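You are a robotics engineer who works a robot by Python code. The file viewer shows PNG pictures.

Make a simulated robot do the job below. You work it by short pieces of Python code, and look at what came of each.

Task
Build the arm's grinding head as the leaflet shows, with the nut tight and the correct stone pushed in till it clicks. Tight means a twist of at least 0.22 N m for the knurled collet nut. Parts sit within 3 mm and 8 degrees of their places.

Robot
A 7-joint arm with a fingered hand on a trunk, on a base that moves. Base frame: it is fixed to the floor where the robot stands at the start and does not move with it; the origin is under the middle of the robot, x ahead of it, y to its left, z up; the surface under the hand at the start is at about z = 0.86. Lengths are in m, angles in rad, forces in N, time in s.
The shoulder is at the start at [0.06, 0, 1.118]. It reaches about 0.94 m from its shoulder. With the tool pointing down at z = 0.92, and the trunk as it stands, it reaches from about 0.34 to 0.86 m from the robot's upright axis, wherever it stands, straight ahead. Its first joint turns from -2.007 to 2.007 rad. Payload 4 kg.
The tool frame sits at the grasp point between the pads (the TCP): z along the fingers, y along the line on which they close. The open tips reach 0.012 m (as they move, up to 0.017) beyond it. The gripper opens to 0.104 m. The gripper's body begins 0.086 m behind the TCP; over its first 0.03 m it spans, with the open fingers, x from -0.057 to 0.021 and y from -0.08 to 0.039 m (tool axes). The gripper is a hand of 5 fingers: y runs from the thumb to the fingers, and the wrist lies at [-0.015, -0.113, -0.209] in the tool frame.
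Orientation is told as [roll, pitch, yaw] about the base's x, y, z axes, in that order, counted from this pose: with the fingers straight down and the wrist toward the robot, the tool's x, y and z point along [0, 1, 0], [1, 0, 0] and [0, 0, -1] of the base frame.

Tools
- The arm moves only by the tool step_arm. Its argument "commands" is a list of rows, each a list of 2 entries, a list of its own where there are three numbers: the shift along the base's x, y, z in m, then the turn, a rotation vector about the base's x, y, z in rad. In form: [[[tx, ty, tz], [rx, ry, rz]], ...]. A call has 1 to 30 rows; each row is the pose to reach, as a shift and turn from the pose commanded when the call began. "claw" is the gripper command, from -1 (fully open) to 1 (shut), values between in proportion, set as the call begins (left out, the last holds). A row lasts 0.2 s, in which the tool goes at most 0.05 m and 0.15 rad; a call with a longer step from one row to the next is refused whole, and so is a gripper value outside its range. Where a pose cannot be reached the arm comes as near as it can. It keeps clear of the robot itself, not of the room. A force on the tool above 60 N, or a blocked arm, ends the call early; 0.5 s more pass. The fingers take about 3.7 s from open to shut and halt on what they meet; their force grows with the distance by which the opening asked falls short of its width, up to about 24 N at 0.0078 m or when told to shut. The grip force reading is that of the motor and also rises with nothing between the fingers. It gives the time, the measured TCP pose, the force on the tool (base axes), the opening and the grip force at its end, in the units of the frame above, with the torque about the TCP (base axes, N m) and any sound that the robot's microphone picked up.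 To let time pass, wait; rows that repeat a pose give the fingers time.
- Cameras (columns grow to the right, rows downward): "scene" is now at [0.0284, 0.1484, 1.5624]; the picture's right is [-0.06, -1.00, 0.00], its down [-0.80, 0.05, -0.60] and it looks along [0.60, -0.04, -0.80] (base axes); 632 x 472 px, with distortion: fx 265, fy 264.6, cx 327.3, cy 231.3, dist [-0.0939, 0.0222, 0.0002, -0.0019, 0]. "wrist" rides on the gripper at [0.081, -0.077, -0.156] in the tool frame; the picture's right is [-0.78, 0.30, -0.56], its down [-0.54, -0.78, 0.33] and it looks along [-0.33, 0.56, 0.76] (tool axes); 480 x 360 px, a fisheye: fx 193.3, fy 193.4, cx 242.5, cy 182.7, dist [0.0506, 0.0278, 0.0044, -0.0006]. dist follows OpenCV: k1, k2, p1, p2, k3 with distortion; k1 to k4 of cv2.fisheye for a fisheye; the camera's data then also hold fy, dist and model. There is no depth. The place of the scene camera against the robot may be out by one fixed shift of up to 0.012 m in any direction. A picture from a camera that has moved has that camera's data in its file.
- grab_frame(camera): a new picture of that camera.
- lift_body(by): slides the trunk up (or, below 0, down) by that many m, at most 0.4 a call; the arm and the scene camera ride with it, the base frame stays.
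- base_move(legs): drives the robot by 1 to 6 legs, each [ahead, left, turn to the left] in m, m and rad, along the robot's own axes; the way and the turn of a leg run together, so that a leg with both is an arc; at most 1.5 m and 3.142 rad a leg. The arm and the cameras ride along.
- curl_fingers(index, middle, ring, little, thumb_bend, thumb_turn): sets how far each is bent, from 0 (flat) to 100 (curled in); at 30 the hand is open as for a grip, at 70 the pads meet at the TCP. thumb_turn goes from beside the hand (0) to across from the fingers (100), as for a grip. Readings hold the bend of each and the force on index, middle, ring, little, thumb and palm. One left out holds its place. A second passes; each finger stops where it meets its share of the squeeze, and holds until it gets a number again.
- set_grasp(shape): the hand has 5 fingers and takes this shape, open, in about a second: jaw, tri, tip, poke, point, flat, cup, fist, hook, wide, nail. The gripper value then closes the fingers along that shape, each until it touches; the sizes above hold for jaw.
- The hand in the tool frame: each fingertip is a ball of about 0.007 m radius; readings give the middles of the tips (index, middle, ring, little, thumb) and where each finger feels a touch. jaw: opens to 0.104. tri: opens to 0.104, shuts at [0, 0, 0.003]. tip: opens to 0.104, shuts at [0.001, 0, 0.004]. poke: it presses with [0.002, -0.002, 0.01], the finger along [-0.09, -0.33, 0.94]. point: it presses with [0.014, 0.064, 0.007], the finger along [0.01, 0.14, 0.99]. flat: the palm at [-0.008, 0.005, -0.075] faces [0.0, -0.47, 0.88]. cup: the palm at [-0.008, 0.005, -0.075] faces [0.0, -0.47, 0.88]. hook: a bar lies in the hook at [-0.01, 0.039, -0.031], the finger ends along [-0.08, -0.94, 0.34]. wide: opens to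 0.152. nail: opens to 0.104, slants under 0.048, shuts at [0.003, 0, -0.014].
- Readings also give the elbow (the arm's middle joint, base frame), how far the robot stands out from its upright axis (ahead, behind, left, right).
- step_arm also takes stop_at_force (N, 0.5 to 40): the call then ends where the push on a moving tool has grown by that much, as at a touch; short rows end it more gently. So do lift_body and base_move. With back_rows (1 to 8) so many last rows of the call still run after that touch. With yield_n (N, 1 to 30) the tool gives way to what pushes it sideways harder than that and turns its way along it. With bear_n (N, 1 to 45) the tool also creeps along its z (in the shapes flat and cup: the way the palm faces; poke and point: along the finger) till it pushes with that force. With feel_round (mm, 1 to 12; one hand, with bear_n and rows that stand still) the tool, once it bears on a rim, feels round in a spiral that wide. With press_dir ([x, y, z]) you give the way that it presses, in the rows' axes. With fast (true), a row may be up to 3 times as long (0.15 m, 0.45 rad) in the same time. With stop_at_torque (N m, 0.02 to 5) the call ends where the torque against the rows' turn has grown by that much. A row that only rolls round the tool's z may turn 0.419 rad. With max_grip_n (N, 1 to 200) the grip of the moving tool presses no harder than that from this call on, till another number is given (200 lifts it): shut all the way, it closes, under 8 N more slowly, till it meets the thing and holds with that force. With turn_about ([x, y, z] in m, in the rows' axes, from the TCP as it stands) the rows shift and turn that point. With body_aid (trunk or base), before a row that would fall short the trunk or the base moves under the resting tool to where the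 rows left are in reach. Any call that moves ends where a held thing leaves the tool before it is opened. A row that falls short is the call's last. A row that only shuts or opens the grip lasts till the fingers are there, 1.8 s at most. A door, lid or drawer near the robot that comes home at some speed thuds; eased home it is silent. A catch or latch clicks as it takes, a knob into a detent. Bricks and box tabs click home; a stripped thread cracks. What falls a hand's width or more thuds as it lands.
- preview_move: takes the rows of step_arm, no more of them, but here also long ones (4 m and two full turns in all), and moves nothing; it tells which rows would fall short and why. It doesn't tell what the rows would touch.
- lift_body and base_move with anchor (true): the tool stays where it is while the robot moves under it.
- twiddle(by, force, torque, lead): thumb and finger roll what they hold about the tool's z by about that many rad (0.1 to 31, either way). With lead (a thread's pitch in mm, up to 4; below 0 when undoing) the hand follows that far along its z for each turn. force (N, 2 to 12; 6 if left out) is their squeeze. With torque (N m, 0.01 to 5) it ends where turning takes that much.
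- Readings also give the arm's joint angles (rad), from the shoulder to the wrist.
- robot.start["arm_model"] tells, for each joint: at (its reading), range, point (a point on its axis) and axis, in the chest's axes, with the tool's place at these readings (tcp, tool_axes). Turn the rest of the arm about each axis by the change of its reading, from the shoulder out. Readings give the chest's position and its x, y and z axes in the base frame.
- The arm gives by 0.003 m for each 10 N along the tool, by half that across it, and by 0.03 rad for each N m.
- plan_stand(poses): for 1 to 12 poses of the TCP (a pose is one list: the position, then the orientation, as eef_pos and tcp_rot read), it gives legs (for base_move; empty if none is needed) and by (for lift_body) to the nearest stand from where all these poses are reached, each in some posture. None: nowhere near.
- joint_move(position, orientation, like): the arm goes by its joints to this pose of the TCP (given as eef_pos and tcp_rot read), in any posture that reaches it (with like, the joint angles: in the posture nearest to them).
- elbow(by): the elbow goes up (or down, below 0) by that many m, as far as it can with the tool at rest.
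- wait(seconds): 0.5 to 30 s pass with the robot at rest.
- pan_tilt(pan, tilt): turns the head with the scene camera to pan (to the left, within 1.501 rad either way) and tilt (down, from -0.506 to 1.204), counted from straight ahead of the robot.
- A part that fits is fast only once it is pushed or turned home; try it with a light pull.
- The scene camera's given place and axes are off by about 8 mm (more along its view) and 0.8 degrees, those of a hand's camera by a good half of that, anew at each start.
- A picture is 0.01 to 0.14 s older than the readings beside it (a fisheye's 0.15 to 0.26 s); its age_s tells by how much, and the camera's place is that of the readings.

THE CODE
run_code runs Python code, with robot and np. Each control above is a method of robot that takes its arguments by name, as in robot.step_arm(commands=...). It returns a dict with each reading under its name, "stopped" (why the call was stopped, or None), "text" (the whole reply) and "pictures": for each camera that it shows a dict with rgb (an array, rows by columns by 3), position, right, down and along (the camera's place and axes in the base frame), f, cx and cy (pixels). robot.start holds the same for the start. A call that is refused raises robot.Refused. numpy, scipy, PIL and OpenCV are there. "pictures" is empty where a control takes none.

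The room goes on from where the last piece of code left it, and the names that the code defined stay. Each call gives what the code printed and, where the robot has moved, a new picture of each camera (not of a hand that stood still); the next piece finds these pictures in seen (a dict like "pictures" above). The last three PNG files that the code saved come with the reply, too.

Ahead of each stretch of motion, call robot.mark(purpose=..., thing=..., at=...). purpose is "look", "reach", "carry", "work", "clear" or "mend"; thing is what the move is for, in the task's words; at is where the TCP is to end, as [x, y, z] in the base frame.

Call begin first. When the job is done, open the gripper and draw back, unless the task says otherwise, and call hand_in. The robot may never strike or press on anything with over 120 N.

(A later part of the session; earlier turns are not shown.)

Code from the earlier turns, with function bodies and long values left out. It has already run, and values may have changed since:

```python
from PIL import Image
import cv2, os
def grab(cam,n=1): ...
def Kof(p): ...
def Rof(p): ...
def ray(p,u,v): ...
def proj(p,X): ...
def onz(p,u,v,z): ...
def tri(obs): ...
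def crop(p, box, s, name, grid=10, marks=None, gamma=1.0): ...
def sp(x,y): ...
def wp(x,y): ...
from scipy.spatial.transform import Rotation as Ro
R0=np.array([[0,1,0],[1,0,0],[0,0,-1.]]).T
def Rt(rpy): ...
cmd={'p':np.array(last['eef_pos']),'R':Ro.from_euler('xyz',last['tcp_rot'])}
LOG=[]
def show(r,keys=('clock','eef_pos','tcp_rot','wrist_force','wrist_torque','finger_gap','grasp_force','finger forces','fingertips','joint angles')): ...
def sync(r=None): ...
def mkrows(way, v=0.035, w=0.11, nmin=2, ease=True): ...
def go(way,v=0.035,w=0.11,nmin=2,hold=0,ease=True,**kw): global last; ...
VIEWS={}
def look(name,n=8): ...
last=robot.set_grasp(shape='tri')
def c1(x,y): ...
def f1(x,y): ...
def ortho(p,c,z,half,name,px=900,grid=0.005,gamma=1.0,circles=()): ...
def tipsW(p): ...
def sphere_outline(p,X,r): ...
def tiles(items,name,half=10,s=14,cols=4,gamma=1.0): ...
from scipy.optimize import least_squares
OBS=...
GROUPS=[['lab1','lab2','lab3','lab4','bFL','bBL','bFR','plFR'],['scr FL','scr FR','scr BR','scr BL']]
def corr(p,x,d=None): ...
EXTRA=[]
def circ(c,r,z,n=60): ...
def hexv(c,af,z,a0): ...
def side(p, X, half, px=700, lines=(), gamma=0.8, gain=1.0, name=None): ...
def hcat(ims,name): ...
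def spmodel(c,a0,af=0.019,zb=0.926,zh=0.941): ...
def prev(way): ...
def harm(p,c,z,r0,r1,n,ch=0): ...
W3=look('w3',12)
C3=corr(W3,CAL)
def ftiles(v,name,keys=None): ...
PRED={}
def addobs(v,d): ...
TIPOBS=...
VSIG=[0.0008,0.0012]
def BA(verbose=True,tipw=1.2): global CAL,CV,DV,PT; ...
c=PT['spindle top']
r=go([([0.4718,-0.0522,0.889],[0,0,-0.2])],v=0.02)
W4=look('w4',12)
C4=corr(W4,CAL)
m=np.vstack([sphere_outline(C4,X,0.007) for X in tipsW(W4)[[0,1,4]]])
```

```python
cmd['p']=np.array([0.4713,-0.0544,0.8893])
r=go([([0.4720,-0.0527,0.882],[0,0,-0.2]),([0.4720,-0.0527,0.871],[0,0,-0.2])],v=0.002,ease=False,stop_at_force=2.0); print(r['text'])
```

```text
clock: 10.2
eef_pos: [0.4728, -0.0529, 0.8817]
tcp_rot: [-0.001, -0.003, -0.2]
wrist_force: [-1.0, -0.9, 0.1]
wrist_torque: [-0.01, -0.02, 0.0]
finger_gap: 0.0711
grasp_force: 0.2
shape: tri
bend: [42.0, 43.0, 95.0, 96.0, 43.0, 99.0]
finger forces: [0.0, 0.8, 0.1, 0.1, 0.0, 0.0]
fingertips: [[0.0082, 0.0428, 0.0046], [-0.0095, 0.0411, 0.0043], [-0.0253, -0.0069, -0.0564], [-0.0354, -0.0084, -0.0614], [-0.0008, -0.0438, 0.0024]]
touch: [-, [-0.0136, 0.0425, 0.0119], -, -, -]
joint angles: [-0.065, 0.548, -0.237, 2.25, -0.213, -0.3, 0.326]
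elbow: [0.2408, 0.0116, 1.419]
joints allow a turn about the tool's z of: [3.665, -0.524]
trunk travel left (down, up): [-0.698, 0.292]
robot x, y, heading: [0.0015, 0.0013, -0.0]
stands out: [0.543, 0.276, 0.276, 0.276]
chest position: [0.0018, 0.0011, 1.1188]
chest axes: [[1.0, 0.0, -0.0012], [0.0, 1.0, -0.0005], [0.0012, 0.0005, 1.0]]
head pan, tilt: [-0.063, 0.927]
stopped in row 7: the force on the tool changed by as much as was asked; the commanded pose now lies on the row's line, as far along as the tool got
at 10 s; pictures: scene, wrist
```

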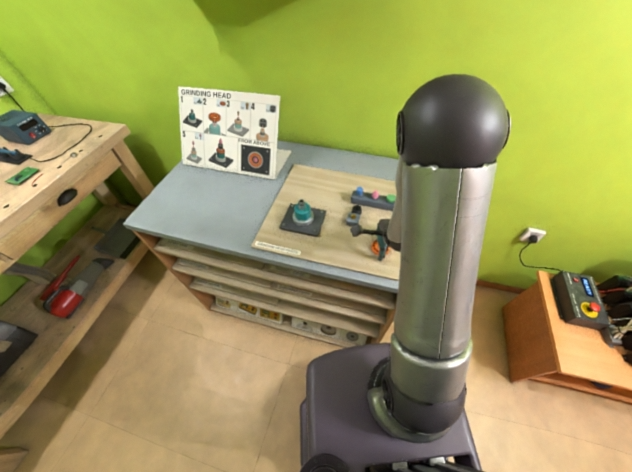

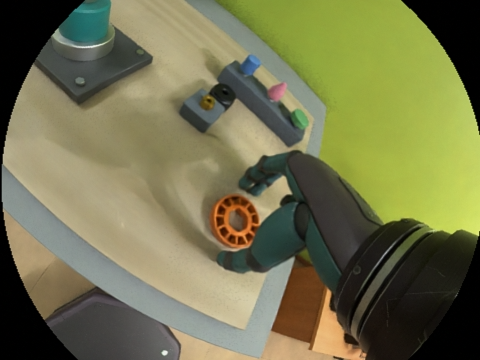

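```python
EXTRA[:]=[('bFR',2,0.8695,0.0008)]
def still(n=1,**kw):
    global last
    r=robot.step_arm(commands=[[[0,0,0],[0,0,0]]]*n,**kw); last=r; LOG.append(r); return r
cmd['p']=np.array([0.4720,-0.0527,0.8815]); cmd['R']=Ro.from_euler('xyz',[0,0,-0.2])
r=still(1,claw=1,max_grip_n=12); print(r['text'])
W5=look('w5',12)
BA(['spindle top','collet','ring','bFR'])
C5=corr(W5,CAL)
ortho(C5,[0.472,-0.0527],0.880,0.05,'a.png',circles=(0.027,0.0107))
m=np.vstack([sphere_outline(C5,X,0.007) for X in tipsW(W5)[[0,1,4]]])
crop(W5,(180,150,300,280),8,'b.png',marks=m,gamma=0.8)
```

```text
clock: 12.1
eef_pos: [0.4729, -0.0526, 0.8817]
tcp_rot: [0.001, -0.001, -0.198]
wrist_force: [0.3, -0.2, 1.2]
mean force: [0.23, -0.03, 0.6]
wrist_torque: [0.01, 0.0, 0.01]
finger_gap: 0.0488
grasp_force: 11.8
shape: tri
bend: [51.0, 52.0, 99.0, 100.0, 52.0, 100.0]
finger forces: [5.2, 6.2, 0.0, 0.0, 11.5, 0.0]
fingertips: [[0.0071, 0.032, 0.0041], [-0.0089, 0.0302, 0.0025], [-0.025, -0.0076, -0.0616], [-0.0353, -0.0084, -0.0677], [0.0006, -0.0325, 0.0024]]
touch: [[0.0081, 0.0263, 0.004], [-0.0073, 0.0273, 0.0021], -, -, [0.0007, -0.0274, 0.0037]]
joint angles: [-0.063, 0.548, -0.234, 2.25, -0.215, -0.298, 0.328]
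elbow: [0.2409, 0.0068, 1.4193]
joints allow a turn about the tool's z of: [3.665, -0.524]
trunk travel left (down, up): [-0.698, 0.292]
robot x, y, heading: [0.0015, 0.0013, -0.0]
stands out: [0.538, 0.276, 0.276, 0.276]
chest position: [0.0019, 0.0011, 1.1188]
chest axes: [[1.0, 0.0, -0.0013], [0.0, 1.0, -0.0005], [0.0013, 0.0005, 1.0]]
head pan, tilt: [-0.063, 0.927]
cal [ 0.0032 -0.     -0.006  -0.0077 -0.0043  0.0002  0.0015  0.0068  0.0068
  0.0069  0.0064  0.0003] 
sd  [0.0008 0.0009 0.0016 0.0032 0.003  0.0036 0.0044 0.0042 0.0037 0.0051
 0.0053 0.0044] cost 31.259746876491466
{'w1': array([ 0.0002,  0.0005,  0.0002,  0.0009,  0.0002, -0.0004]), 'w0': array([-0.0004, -0.0004, -0.0003, -0.0006,  0.0005, -0.0004]), 's0': array([-0.    , -0.    , -0.0001, -0.0001, -0.0001, -0.0001]), 'w2': array([-0.0005,  0.0006,  0.0011,  0.0002,  0.0001, -0.0002]), 'w3': array([ 0.0007, -0.0006, -0.0001, -0.0005, -0.0005,  0.001 ])}
bFR [ 0.3599 -0.0844  0.8689] [0.0012 0.0013 0.0009] {'w1': [-0.1, 0.1], 'w0': [-0.1, -0.3], 's0': [-0.1, -0.2], 'w2': [0.1, 0.3], 'w3': [0.1, -0.1]}
collet [0.5843 0.0214 0.8974] [0.0016 0.0012 0.0017] {'w0': [0.1, 0.1], 'w2': [-0.0, 0.1], 'w3': [-0.0, -0.2]}
ring [0.4738 0.0254 0.8797] [0.0013 0.0014 0.003 ] {'w1': [0.1, -0.1], 'w0': [-0.0, 0.1], 's0': [-0.1, 0.1]}
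spindle top [0.597  0.1859 0.9653] [0.0015 0.0013 0.0012] {'w1': [-0.0, 0.0], 'w0': [-0.2, -0.0], 's0': [-0.0, -0.2], 'w2': [0.1, 0.0], 'w3': [-0.0, 0.0]}
at 12 s; pictures: scene, wrist, a.png, b.png
```

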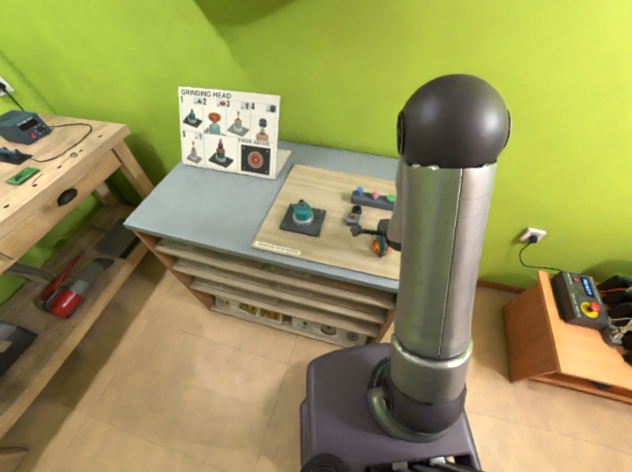

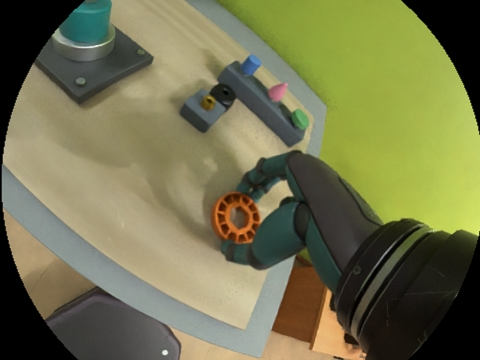

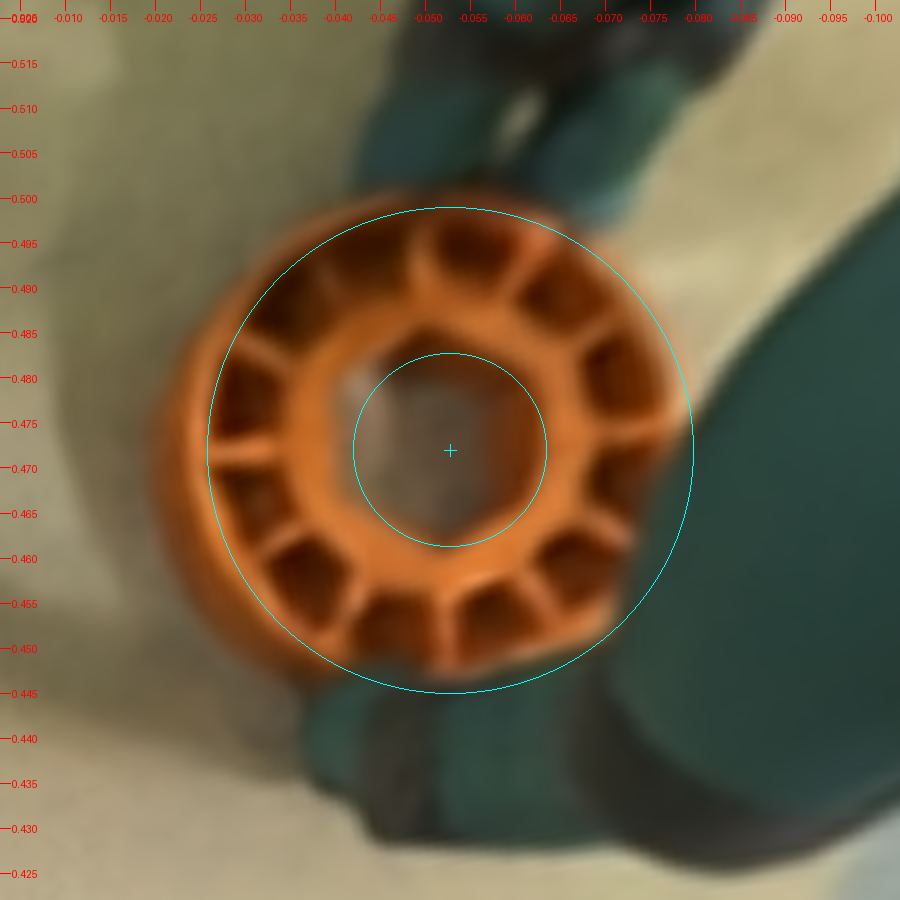

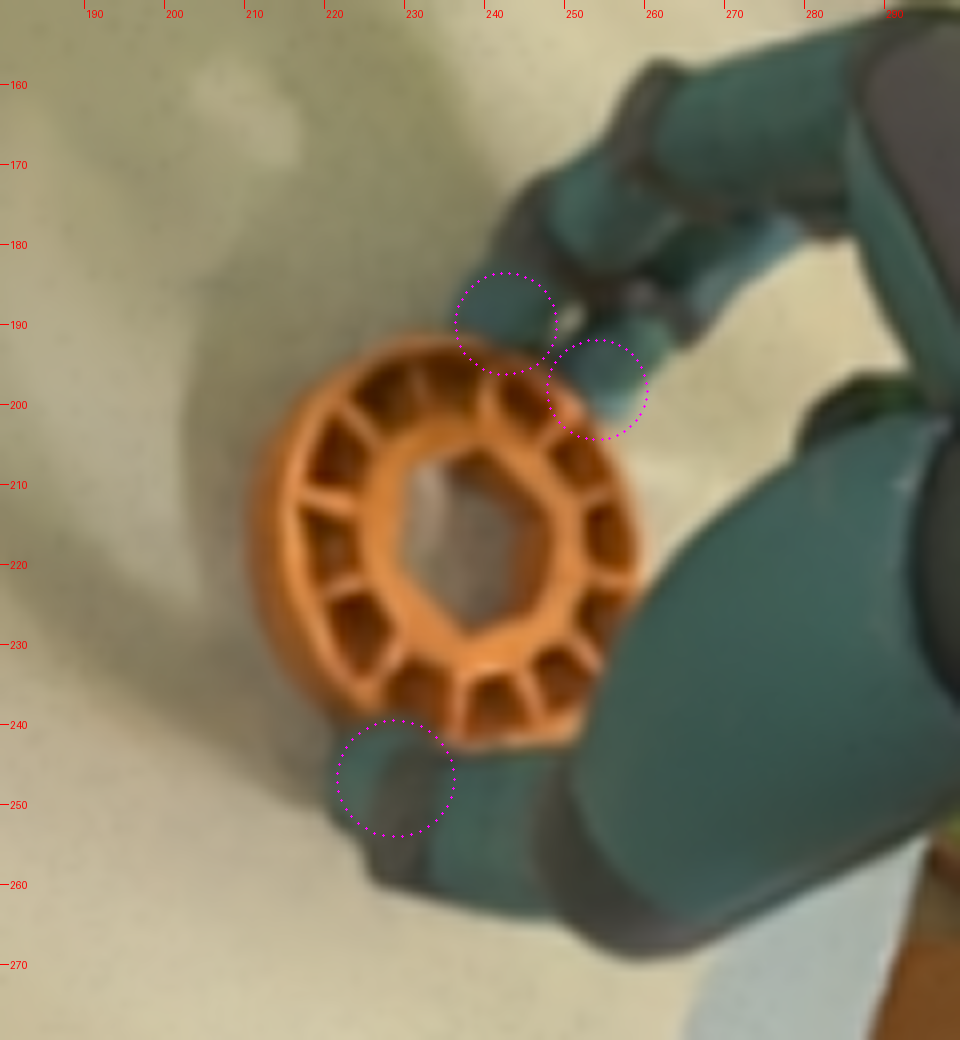

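```python
robot.mark(purpose='carry',thing='orange fan ring',at=[0.597,0.185,0.946])
def arc(p1,rpy1,up=0.04,down=0.0,n=10):
    # smooth Bezier path from the commanded pose, rising first
    p0=cmd['p'].copy(); r0=cmd['R'].as_euler('xyz'); p1=np.array(p1,float); rpy1=np.array(rpy1,float)
    a=p0+[0,0,up]; b=p1+[0,0,down]; W=[]
    for t in np.linspace(0,1,n+1)[1:]:
        s=3*t*t-2*t**3
        W.append(((1-t)**3*p0+3*(1-t)**2*t*a+3*(1-t)*t*t*b+t**3*p1, r0+(rpy1-r0)*s))
    return W
r=go(arc([0.5975,0.1845,1.035],[0,0,0.47],up=0.13,down=0.005),v=0.032,w=0.09); print(r['text'])
W6=look('w6',16); C6=corr(W6,CAL)
crop(W6,(0,0,400,360),3,'a.png',marks=proj(C6,list(PT.values())),grid=20)
ftiles('w6','b.png')
```

```text
clock: 15.2
eef_pos: [0.5993, 0.1881, 1.0335]
tcp_rot: [0.001, -0.002, 0.47]
wrist_force: [0.2, 0.3, -0.1]
wrist_torque: [-0.04, -0.01, -0.02]
finger_gap: 0.0487
grasp_force: 12.0
shape: tri
bend: [51.0, 52.0, 100.0, 100.0, 52.0, 100.0]
finger forces: [5.3, 6.0, 0.1, 0.0, 11.2, 0.0]
fingertips: [[0.0096, 0.0321, 0.0043], [-0.0089, 0.0302, 0.0025], [-0.0251, -0.0043, -0.0662], [-0.0372, -0.006, -0.0702], [0.0006, -0.0325, 0.0024]]
touch: [[0.0081, 0.0271, 0.0039], [-0.0073, 0.0267, 0.0027], -, -, [0.0011, -0.0285, 0.0031]]
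joint angles: [0.075, 0.52, 0.457, 1.644, -0.239, 0.389, -0.026]
elbow: [0.2346, -0.0123, 1.4195]
joints allow a turn about the tool's z of: [2.618, -2.269]
trunk travel left (down, up): [-0.698, 0.292]
robot x, y, heading: [0.0015, 0.0013, -0.0]
stands out: [0.666, 0.276, 0.276, 0.276]
chest position: [0.0022, 0.0015, 1.1188]
chest axes: [[1.0, 0.0, -0.0015], [0.0, 1.0, -0.0009], [0.0015, 0.0009, 1.0]]
head pan, tilt: [-0.063, 0.927]
at 15 s; pictures: scene, wrist, a.png, b.png
```

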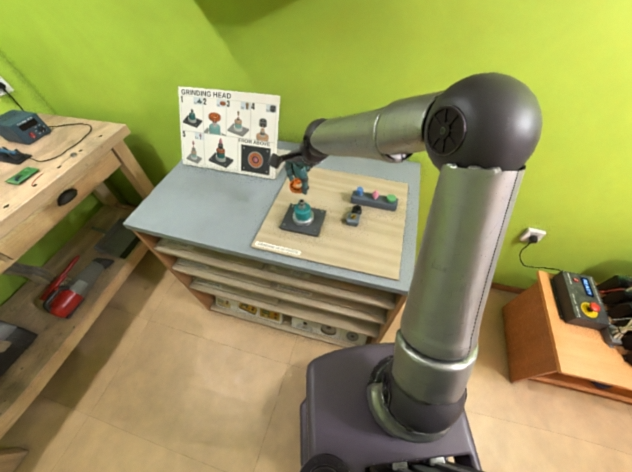

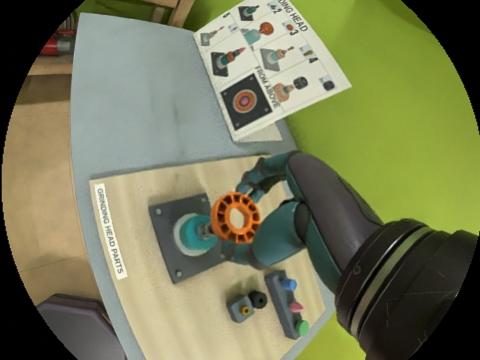

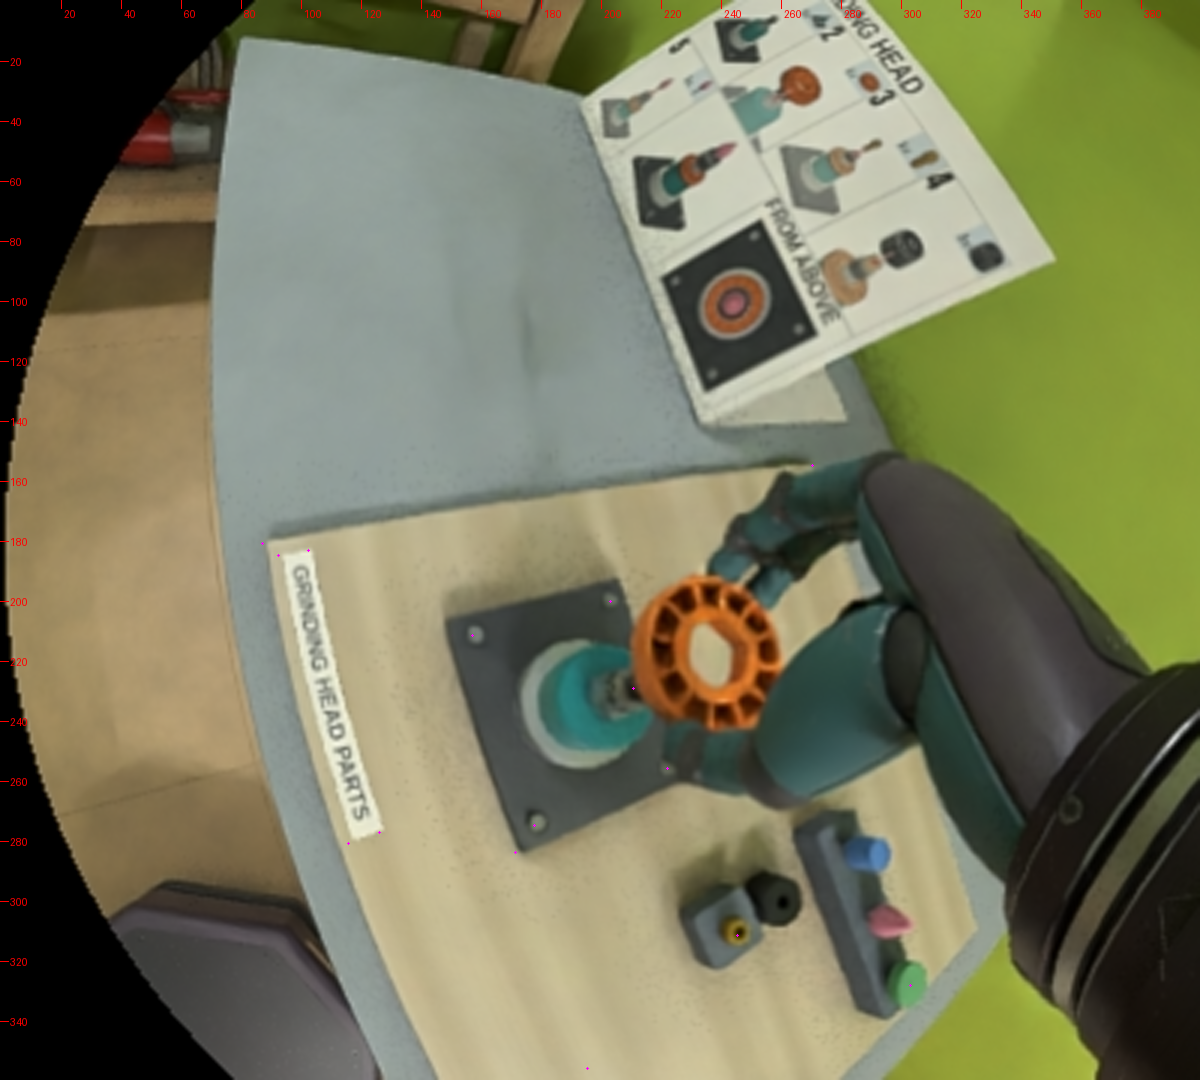

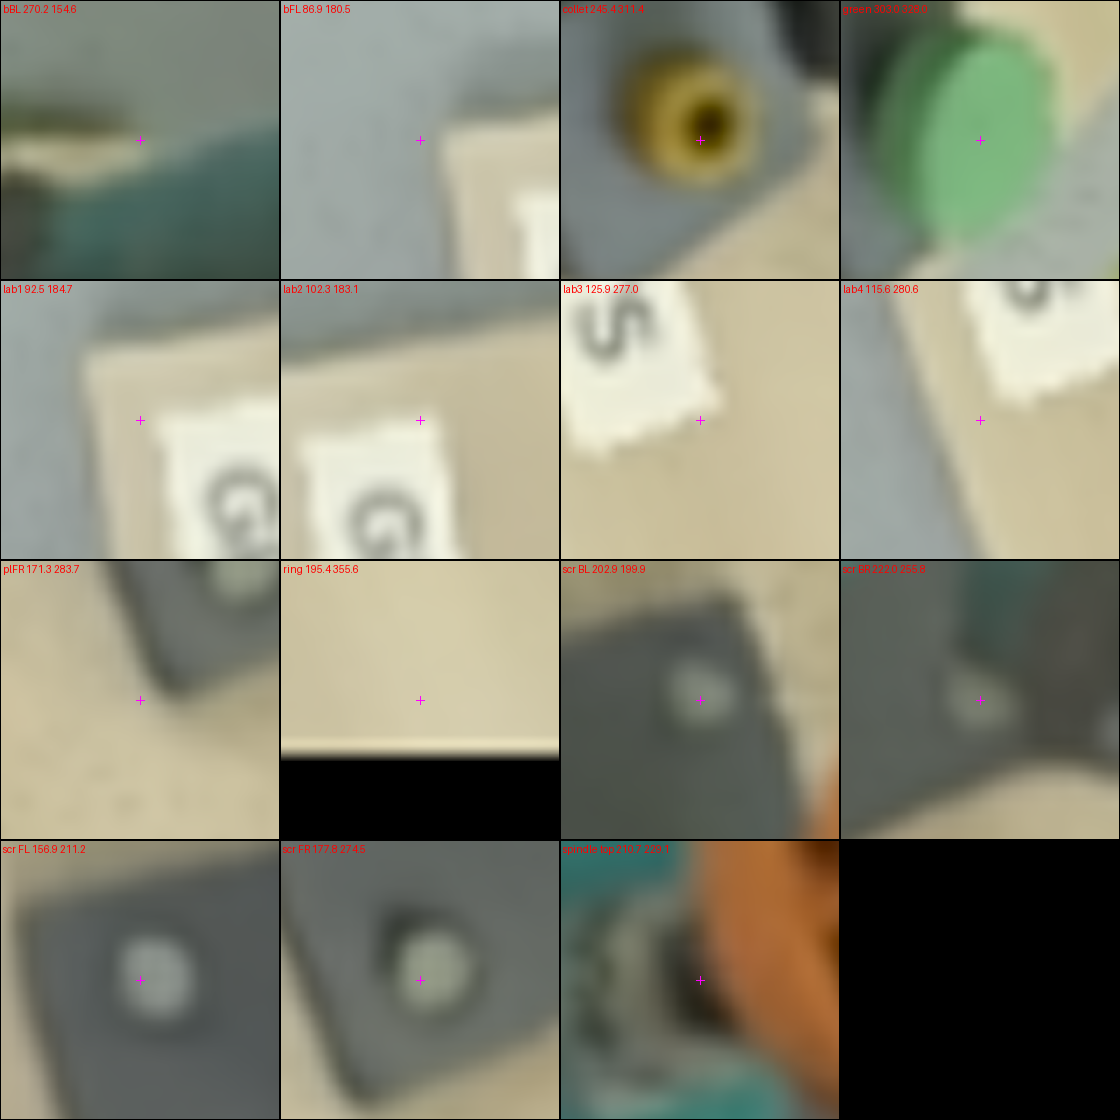

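```python
addobs('w6',{'bFL':(440,126),'collet':(708,125),'lab1':(157,415),'lab2':(436,410),'lab3':(725,409),'lab4':(1004,412),'plFR':(168,704),'scr BL':(701,693),'scr FL':(157,978),'scr FR':(433,972)})
BA(['spindle top','collet','ring','scr FL','scr FR','scr BL','scr BR'])
print('mid of screws',np.mean([PT[k] for k in GROUPS[1]],0))
# leaflet
TR=tri([(CV['w6'],351.5,86.3),(CV['w0'],224.3,26),(CV['s0'],280,95.3)]); BR=tri([(CV['w6'],232.5,141),(CV['w0'],155,99),(CV['s0'],274.7,178.3)]); BL=tri([(CV['w6'],192.8,33),(CV['w0'],94,26),(CV['s0'],182.3,163.5)])
print(TR,BR,BL)
TRp,BRp,BLp=TR[0],BR[0],BL[0]
U,V=np.meshgrid(np.linspace(0,1,1300),np.linspace(1,0,1000))
X=BLp+U.reshape(-1,1)*(BRp-BLp)+V.reshape(-1,1)*(TRp-BRp)
def leaf(C,name):
    uv=proj(C,X).reshape(1000,1300,2).astype(np.float32)
    Image.fromarray(np.clip(cv2.remap(C['f32'],uv[...,0],uv[...,1],cv2.INTER_CUBIC)*1.2,0,255).astype(np.uint8)).save(name)
leaf(CV['w6'],'a.png')
ortho(CV['w6'],W6['tcp'],W6['tcp'][2],0.04,'b.png',circles=(0.027,0.0107))
```

```text
cal [ 0.0031 -0.0007 -0.0062 -0.0104 -0.0041  0.0036  0.0006  0.0054  0.0063
  0.0059  0.0072  0.0039] 
sd  [0.0008 0.0008 0.0013 0.0029 0.0028 0.003  0.0044 0.0041 0.0031 0.0049
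 0.0053 0.004 ] cost 40.420072499657664
{'w1': array([ 0.0005,  0.0004,  0.0002,  0.0011,  0.0001, -0.0003]), 'w0': array([-0.0001, -0.0005, -0.0002, -0.0006,  0.0002, -0.0003]), 's0': array([-0.    , -0.    , -0.0001, -0.0001, -0.0001, -0.0001]), 'w2': array([-0.0003,  0.0006,  0.0009,  0.0002,  0.0001, -0.0001]), 'w3': array([ 0.0007, -0.0006, -0.0003, -0.0006, -0.0005,  0.0011]), 'w6': array([-0.0008,  0.0002,  0.0001, -0.0001,  0.0004, -0.0003])}
collet [0.5848 0.0212 0.897 ] [0.0012 0.0011 0.0014] {'w0': [0.2, 0.0], 'w2': [-0.2, 0.1], 'w3': [-0.1, -0.1], 'w6': [0.2, 0.1]}
ring [0.4739 0.0257 0.8799] [0.0013 0.0013 0.003 ] {'w1': [0.0, -0.1], 'w0': [0.0, 0.1], 's0': [-0.1, 0.1]}
scr BL [0.6536 0.2225 0.8855] [0.0015 0.0013 0.0013] {'w0': [-0.4, 0.4], 's0': [-0.4, -0.2], 'w6': [0.4, 0.1]}
scr BR [0.6209 0.1226 0.8856] [0.0013 0.001  0.0012] {'w1': [0.3, 0.3], 'w0': [0.2, -0.1], 's0': [0.0, -0.3], 'w2': [-0.1, -0.1], 'w3': [-0.2, 0.1]}
scr FL [0.5739 0.2487 0.8857] [0.0012 0.0011 0.0012] {'w1': [0.2, 0.2], 'w0': [0.1, -0.1], 's0': [-0.1, -0.1], 'w2': [0.0, 0.0], 'w3': [-0.2, 0.1], 'w6': [0.0, -0.2]}
scr FR [0.5411 0.1495 0.8855] [0.001  0.0009 0.0012] {'w1': [0.0, 0.1], 'w0': [0.3, 0.0], 's0': [0.2, 0.3], 'w2': [-0.2, -0.3], 'w3': [-0.1, 0.1], 'w6': [0.2, 0.0]}
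spindle top [0.598  0.1857 0.9654] [0.0013 0.0011 0.0011] {'w1': [-0.0, 0.1], 'w0': [-0.1, -0.0], 's0': [-0.0, -0.2], 'w2': [0.1, 0.0], 'w3': [-0.0, -0.0]}
mid of screws [0.5974 0.1858 0.8856]
(array([0.9654, 0.2467, 1.1217]), [array([0.23, 0.52]), array([-0.19,  0.1 ]), array([-0.3 , -0.18])]) (array([0.8152, 0.2948, 0.8683]), [array([1.46, 0.48]), array([-0.37,  0.31]), array([-0.64,  0.28])]) (array([0.9402, 0.6845, 0.8724]), [array([0.24, 0.82]), array([-0.85, -0.19]), array([ 0.02, -0.43])])
at 15 s; pictures: a.png, b.png
```

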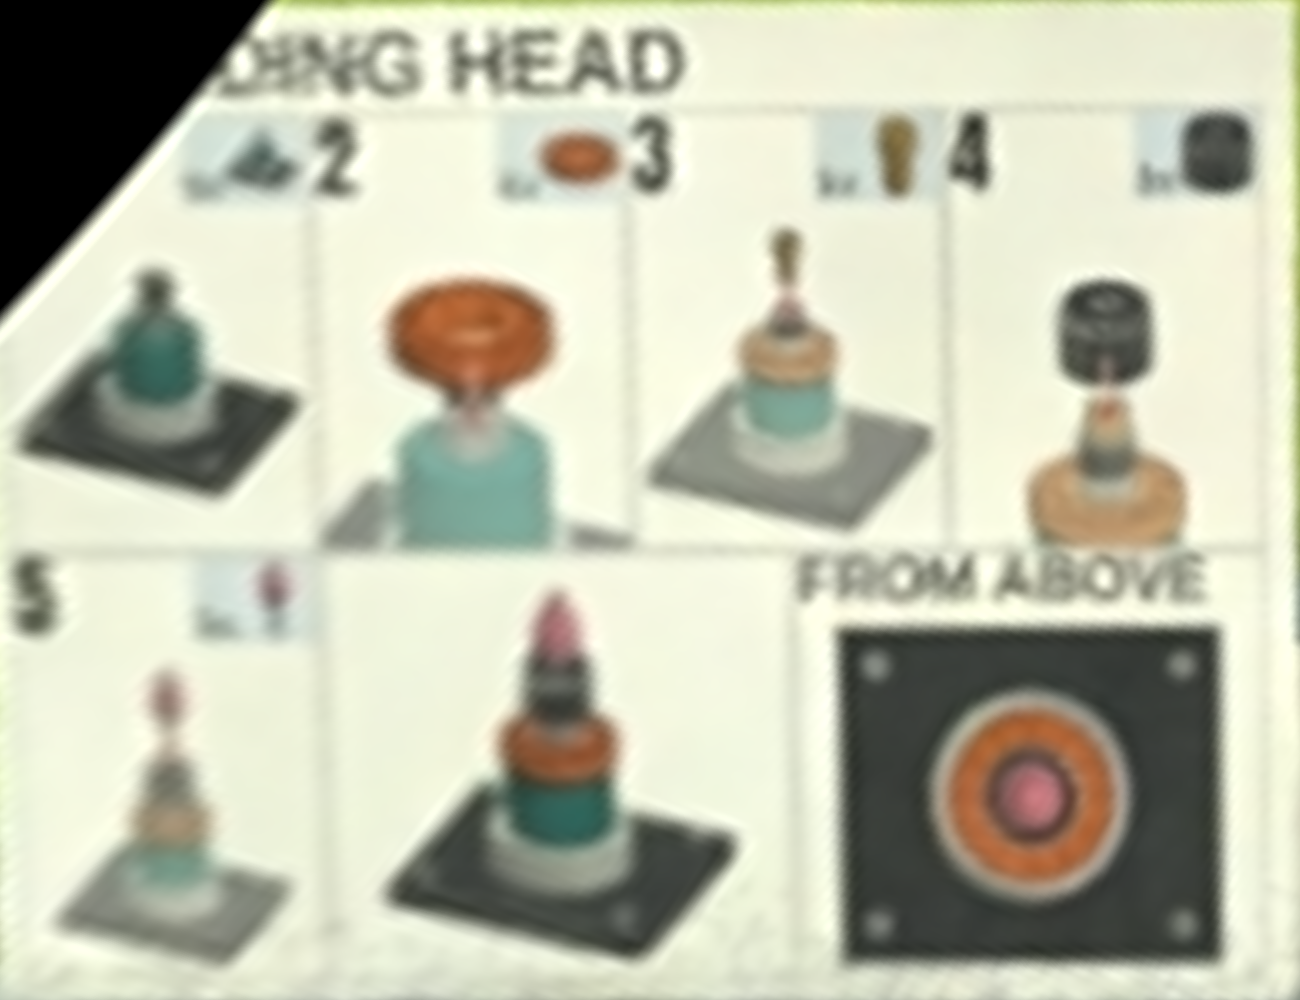

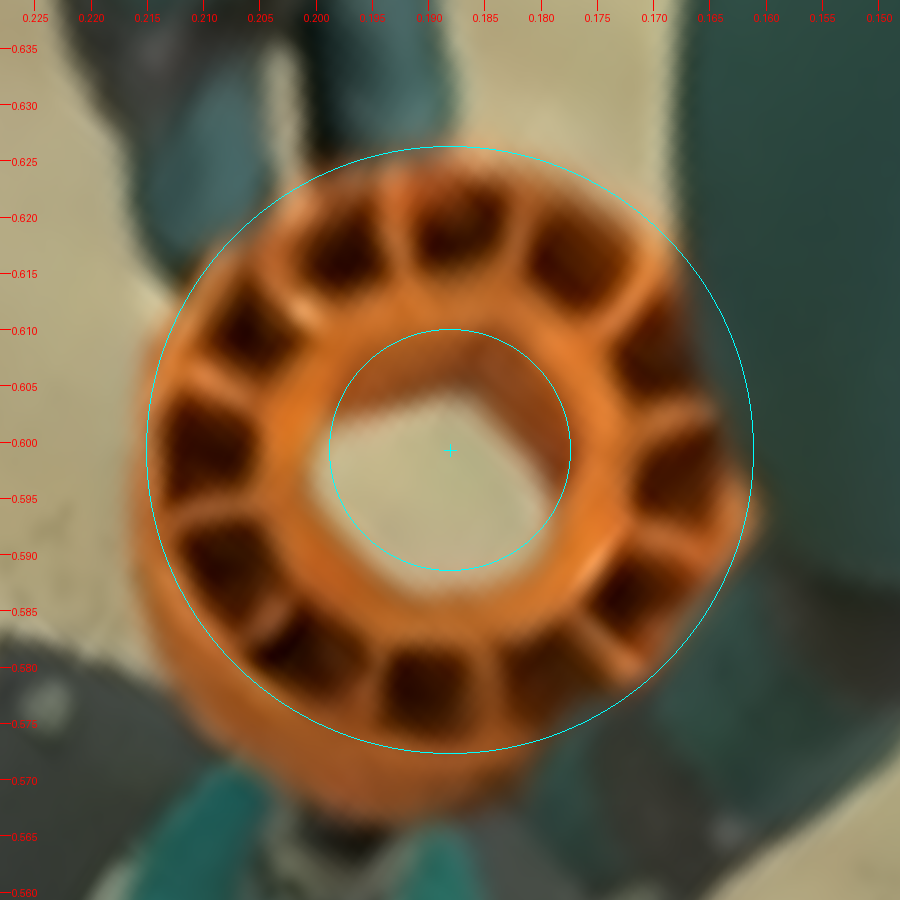

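```python
def patch(C,X,half,px):
    t=np.linspace(half,-half,px); XX,YY=np.meshgrid(X[0]+t,X[1]+t,indexing='ij')
    uv=proj(C,np.stack([XX.ravel(),YY.ravel(),np.full(XX.size,X[2])],1)).reshape(px,px,2).astype(np.float32)
    return cv2.remap(C['f32'],uv[...,0],uv[...,1],cv2.INTER_CUBIC).mean(2).astype(np.float32)
FK=['lab1','lab2','lab3','lab4','bFL','bFR','bBL','scr FL','scr FR','scr BL','scr BR']
def auto(v,verbose=True):
    C=corr(VIEWS[v],CAL); o={}
    for k in FK:
        X=PT[k]; u=proj(C,X)[0]
        if not(8<u[0]<472 and 8<u[1]<352 and np.hypot(u[0]-242,u[1]-182)<228): continue
        res=[]
        for ref in ('w1','w2','w3','w6'):
            if k not in OBS[ref]: continue
            Xr=onz(CV[ref],*OBS[ref][k],X[2]); h=0.007 if 'scr' in k else 0.010; n=int(round(h/0.0001))
            A=patch(CV[ref],Xr,h,n+1); B=patch(C,X,h+0.005,n+51)
            M=cv2.matchTemplate(B,A,cv2.TM_CCOEFF_NORMED); i,j=np.unravel_index(M.argmax(),M.shape)
            if M.max()>0.88 and 0<i<50 and 0<j<50: res.append(X+[-(i-25)*0.0002,-(j-25)*0.0002,0])
        if res: o[k]=tuple(proj(C,np.mean(res,0))[0])
    ks=list(o)
    def f(d): return np.concatenate([d[:3]/VSIG[0],d[3:]/VSIG[1],((proj(corr(VIEWS[v],CAL,d),[PT[k] for k in ks])-np.array([o[k] for k in ks]))/0.3).ravel()])
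    if not ks: CV[v]=C; DV[v]=np.zeros(6); print('no features'); return C
    s=least_squares(f,np.zeros(6),loss='soft_l1',x_scale=0.001)
    CV[v]=corr(VIEWS[v],CAL,s.x); DV[v]=s.x; OBS.setdefault(v,{}).update(o)
    if verbose: print(v,'d',s.x,{k:np.round(proj(CV[v],PT[k])[0]-o[k],1).tolist() for k in ks})
    return CV[v]
auto('w4');auto('w5')
print('ribs',harm(CV['w6'],[0.5987,0.1884],1.0335,0.019,0.024,12))
def rel(d,dyaw=0,**kw):
    return go([(cmd['p']+np.array(d),cmd['R'].as_euler('xyz')+[0,0,dyaw])],**kw)
r=rel([-0.0016,-0.0024,-0.051],v=0.02); show(r)
W7=look('w7',16); C7=auto('w7')
ortho(C7,PT['spindle top'],W7['tcp'][2]+DV['w7'][2]-0.0012,0.04,'a.png',circles=(0.027,0.0107))
ortho(C7,PT['spindle top'],PT['spindle top'][2],0.04,'b.png',circles=(0.006,0.010),gamma=0.7)
```

```text
w4 d [-0.0003 -0.      0.0015 -0.0001  0.0002  0.0001] {'bFR': [0.1, 0.1], 'scr FR': [0.1, -0.1], 'scr BR': [-0.2, 0.0]}
w5 d [-0.0004  0.0007  0.0007  0.0003 -0.0001 -0.0003] {'bFR': [-0.1, 0.1], 'scr FR': [-0.0, -0.0], 'scr BR': [0.0, -0.1]}
ribs (np.float64(10.963263249359487), np.float64(43.54228920935434))
stopped: None
  clock 16.5
  eef_pos [0.5968, 0.1822, 0.9843]
  tcp_rot [0.001, -0.002, 0.47]
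  wrist_force [-0.4, 0.5, -0.1]
  wrist_torque [-0.03, 0.02, 0.02]
  finger_gap 0.0487
  grasp_force 12.0
  finger forces [5.1, 6.1, 0.1, 0.0, 11.2, 0.0]
  fingertips [[0.0096, 0.0321, 0.0043], [-0.0089, 0.0302, 0.0025], [-0.0251, -0.0043, -0.0662], [-0.0372, -0.006, -0.0702], [0.0006, -0.0325, 0.0024]]
  joint angles [0.042, 0.592, 0.4, 1.698, -0.271, 0.258, -0.009]
w7 d [0.0001 0.002  0.0022 0.0005 0.0001 0.001 ] {'lab1': [-0.1, -0.2], 'lab2': [-0.0, -0.1], 'lab3': [-0.1, 0.1], 'lab4': [-0.2, 0.2], 'bFL': [0.0, 0.6], 'bBL': [-0.7, -0.2], 'scr FL': [0.2, -0.2], 'scr FR': [0.2, -0.5], 'scr BL': [0.3, 0.1]}
at 17 s; pictures: scene, wrist, a.png, b.png
```

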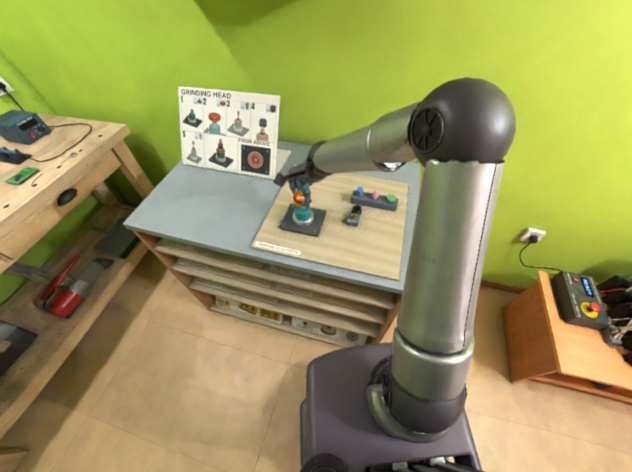

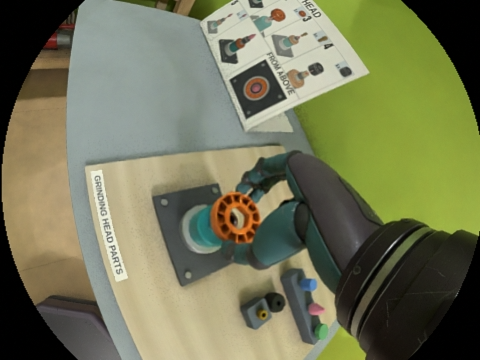

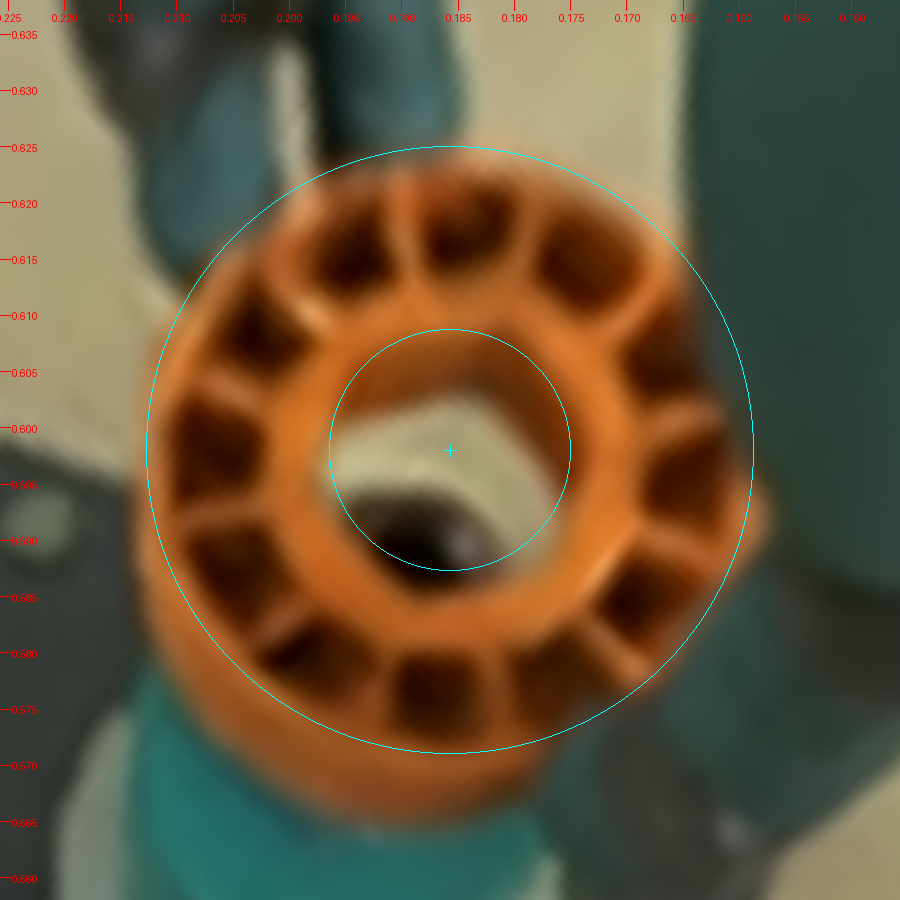

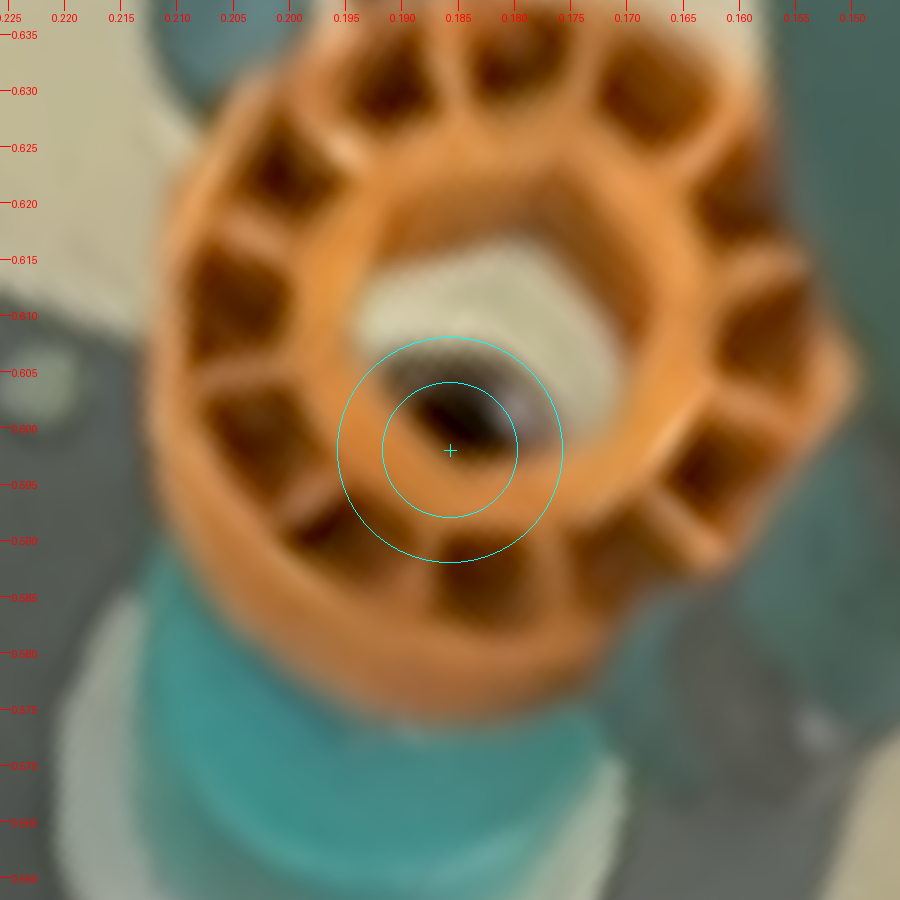

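```python
def camtool():
    global CT_p,CT_R
    ws=[v for v in VIEWS if v[0]=='w']
    Ps=[];Rs=[]
    for v in ws:
        p=corr(VIEWS[v],CAL); R=Rt(p['rpy']); Ps.append(R.T@(p['position']-p['tcp'])); Rs.append(R.T@Rof(p))
    CT_p=np.mean(Ps,0); CT_R=Ro.from_matrix(Rs).mean().as_matrix(); return np.array(Ps)
print(camtool())
def vtool(C):
    R=Rof(C)@CT_R.T; return C['position']-R@CT_p,R
for v in CV:
    if v[0]=='w':
        p,R=vtool(CV[v]); print(v,p,p-VIEWS[v]['tcp'],Ro.from_matrix(R@R0.T).as_euler('xyz'))
def ringfit(C,c,z):
    from scipy.optimize import minimize
    t=np.linspace(0,2*np.pi,180,endpoint=False)
    def samp(c,r):
        uv=proj(C,np.stack([c[0]+r*np.cos(t),c[1]+r*np.sin(t),np.full(180,z)],1)).astype(np.float32)
        return cv2.remap(C['f32'][...,0],uv[None,:,0],uv[None,:,1],cv2.INTER_CUBIC)[0].mean()
    s=minimize(lambda x:samp(x[:2]/1e3,x[2]/1e3+0.001)-samp(x[:2]/1e3,x[2]/1e3-0.001),[c[0]*1e3,c[1]*1e3,17],method='Nelder-Mead',options=dict(initial_simplex=np.array([c[0]*1e3,c[1]*1e3,17])+np.vstack([np.zeros(3),np.eye(3)*0.7])))
    return s.x/1e3
for v in ('w3','w4','w5'): print(v,ringfit(CV[v],[0.4725,-0.051],0.8797))
for v in ('w5','w6','w7'):
    p,R=vtool(CV[v]); dz=vtool(CV['w5'])[0][2]-0.8797; x=ringfit(CV[v],p,p[2]-dz); print(v,x,dz,R.T@(np.array([x[0],x[1],p[2]-dz])-p),harm(CV[v],x,p[2]-dz,0.019,0.024,12))
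print(cmd['p'])
```

```text
[[ 0.0835 -0.0774 -0.1631]
 [ 0.0828 -0.0789 -0.1628]
 [ 0.0825 -0.079  -0.1617]
 [ 0.0845 -0.0801 -0.1639]
 [ 0.0836 -0.0781 -0.1618]
 [ 0.0836 -0.0785 -0.1623]
 [ 0.0812 -0.0776 -0.1623]
 [ 0.0821 -0.0777 -0.1616]]
w1 [0.4793 0.03   0.9513] [0.     0.0001 0.0006] [-0.0012  0.     -0.0006]
w0 [0.4787 0.0427 1.1832] [ 0.0006 -0.0002  0.0004] [-0.0007  0.0006 -0.0014]
w2 [0.4758 0.0221 0.8884] [-0.0007  0.0003  0.0002] [ 0.0013 -0.0021 -0.1992]
w3 [ 0.4727 -0.0414  0.9264] [-0.0006  0.0011  0.0013] [ 0.0007 -0.0019 -0.1977]
w6 [0.5998 0.187  1.0333] [ 0.0005 -0.0011 -0.0002] [ 0.001  -0.0001  0.4711]
w4 [ 0.4709 -0.0544  0.8904] [0.0002 0.0007 0.0008] [ 0.0023 -0.0015 -0.1978]
w5 [ 0.4724 -0.0513  0.8823] [-0.0005  0.0013  0.0006] [ 0.0012 -0.001  -0.1993]
w7 [0.598  0.184  0.9856] [0.0012 0.0018 0.0013] [ 0.0014 -0.002   0.4718]
w3 [ 0.4708 -0.0512  0.0172]
w4 [ 0.4706 -0.0513  0.0171]
w5 [ 0.4732 -0.051   0.0172]
w5 [ 0.4732 -0.0511  0.0172] 0.002584968981286573 [0.0003 0.0007 0.0026] (np.float64(2.807400227861274), np.float64(33.80364140070634))
w6 [0.5999 0.1878 0.0173] 0.002584968981286573 [0.0007 0.0004 0.0026] (np.float64(11.02328196960304), np.float64(46.29235051406895))
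w7 [0.5981 0.1848 0.0172] 0.002584968981286573 [0.0007 0.0004 0.0026] (np.float64(10.995994179829504), np.float64(44.361684841764585))
[0.5959 0.1821 0.984 ]
at 17 s; pictures: none, as the robot has not moved
```

```python
def go(way,v=0.035,w=0.11,nmin=2,hold=0,ease=True,**kw):
    global last
    rows,p,q=mkrows(way,v,w,nmin,ease); rows+= [rows[-1]]*hold
    m0=np.array(last['eef_pos']); q0=Ro.from_euler('xyz',last['tcp_rot'])
    r=robot.step_arm(commands=rows,**kw); last=r; LOG.append(r)
    if r['stopped'] or 'bear_n' in kw or 'yield_n' in kw:
        cmd['p']=np.array([p[0],p[1],cmd['p'][2]+r['eef_pos'][2]-m0[2]]); cmd['R']=q
    else: cmd['p']=p; cmd['R']=q
    return r
p=cmd['p'].copy()
r=go([(p+[-0.0004,0.0006,-0.003],[0,0,0.483]),(p+[-0.0004,0.0006,-0.044],[0,0,0.483])],v=0.003,ease=False,stop_at_force=3.0); print(r['text'])
W8=look('w8',16); C8=auto('w8'); p,R=vtool(C8); print(p); x=ringfit(C8,p,p[2]-0.0026); print(x,harm(C8,x,p[2]-0.0026,0.019,0.024,12))
side(C8,[0.598,0.1857,0.945],0.05,px=900,name='a.png')
```

```text
clock: 20.0
eef_pos: [0.596, 0.1831, 0.9484]
tcp_rot: [-0.001, -0.004, 0.479]
wrist_force: [0.3, 0.5, 3.1]
wrist_torque: [-0.03, -0.05, -0.02]
finger_gap: 0.0489
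grasp_force: 12.0
shape: tri
bend: [51.0, 51.0, 100.0, 100.0, 52.0, 100.0]
finger forces: [6.2, 6.3, 0.0, 0.1, 11.3, 0.0]
fingertips: [[0.0073, 0.0323, 0.0035], [-0.0088, 0.0314, 0.004], [-0.0251, -0.0043, -0.0662], [-0.0372, -0.006, -0.0702], [0.0013, -0.0334, 0.0037]]
touch: [[0.0092, 0.0286, 0.0042], [-0.007, 0.027, 0.0052], -, -, [0.001, -0.0278, 0.0025]]
joint angles: [0.007, 0.654, 0.354, 1.717, -0.29, 0.175, -0.003]
elbow: [0.2756, -0.0007, 1.394]
joints allow a turn about the tool's z of: [2.967, -2.443]
trunk travel left (down, up): [-0.698, 0.292]
robot x, y, heading: [0.0015, 0.0013, -0.0]
stands out: [0.662, 0.276, 0.276, 0.276]
chest position: [0.0023, 0.0015, 1.1188]
chest axes: [[1.0, 0.0, -0.0016], [0.0, 1.0, -0.0009], [0.0016, 0.0009, 1.0]]
head pan, tilt: [-0.063, 0.927]
stopped in row 15: the force on the tool changed by as much as was asked; the commanded pose now lies on the row's line, as far along as the tool got
w8 d [-0.0004  0.0005 -0.0003 -0.0001  0.0003  0.0009] {'lab1': [0.1, -0.2], 'lab2': [-0.2, -0.0], 'lab3': [-0.1, 0.4], 'lab4': [-0.1, 0.3], 'bFL': [0.3, 0.6], 'scr FL': [-0.0, -0.1], 'scr FR': [0.0, -0.4], 'scr BL': [-0.3, -0.4]}
[0.5965 0.1844 0.9479]
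[0.5973 0.1853 0.0176] (np.float64(9.562340371910784), np.float64(22.92204702602938))
at 20 s; pictures: scene, wrist, a.png
```

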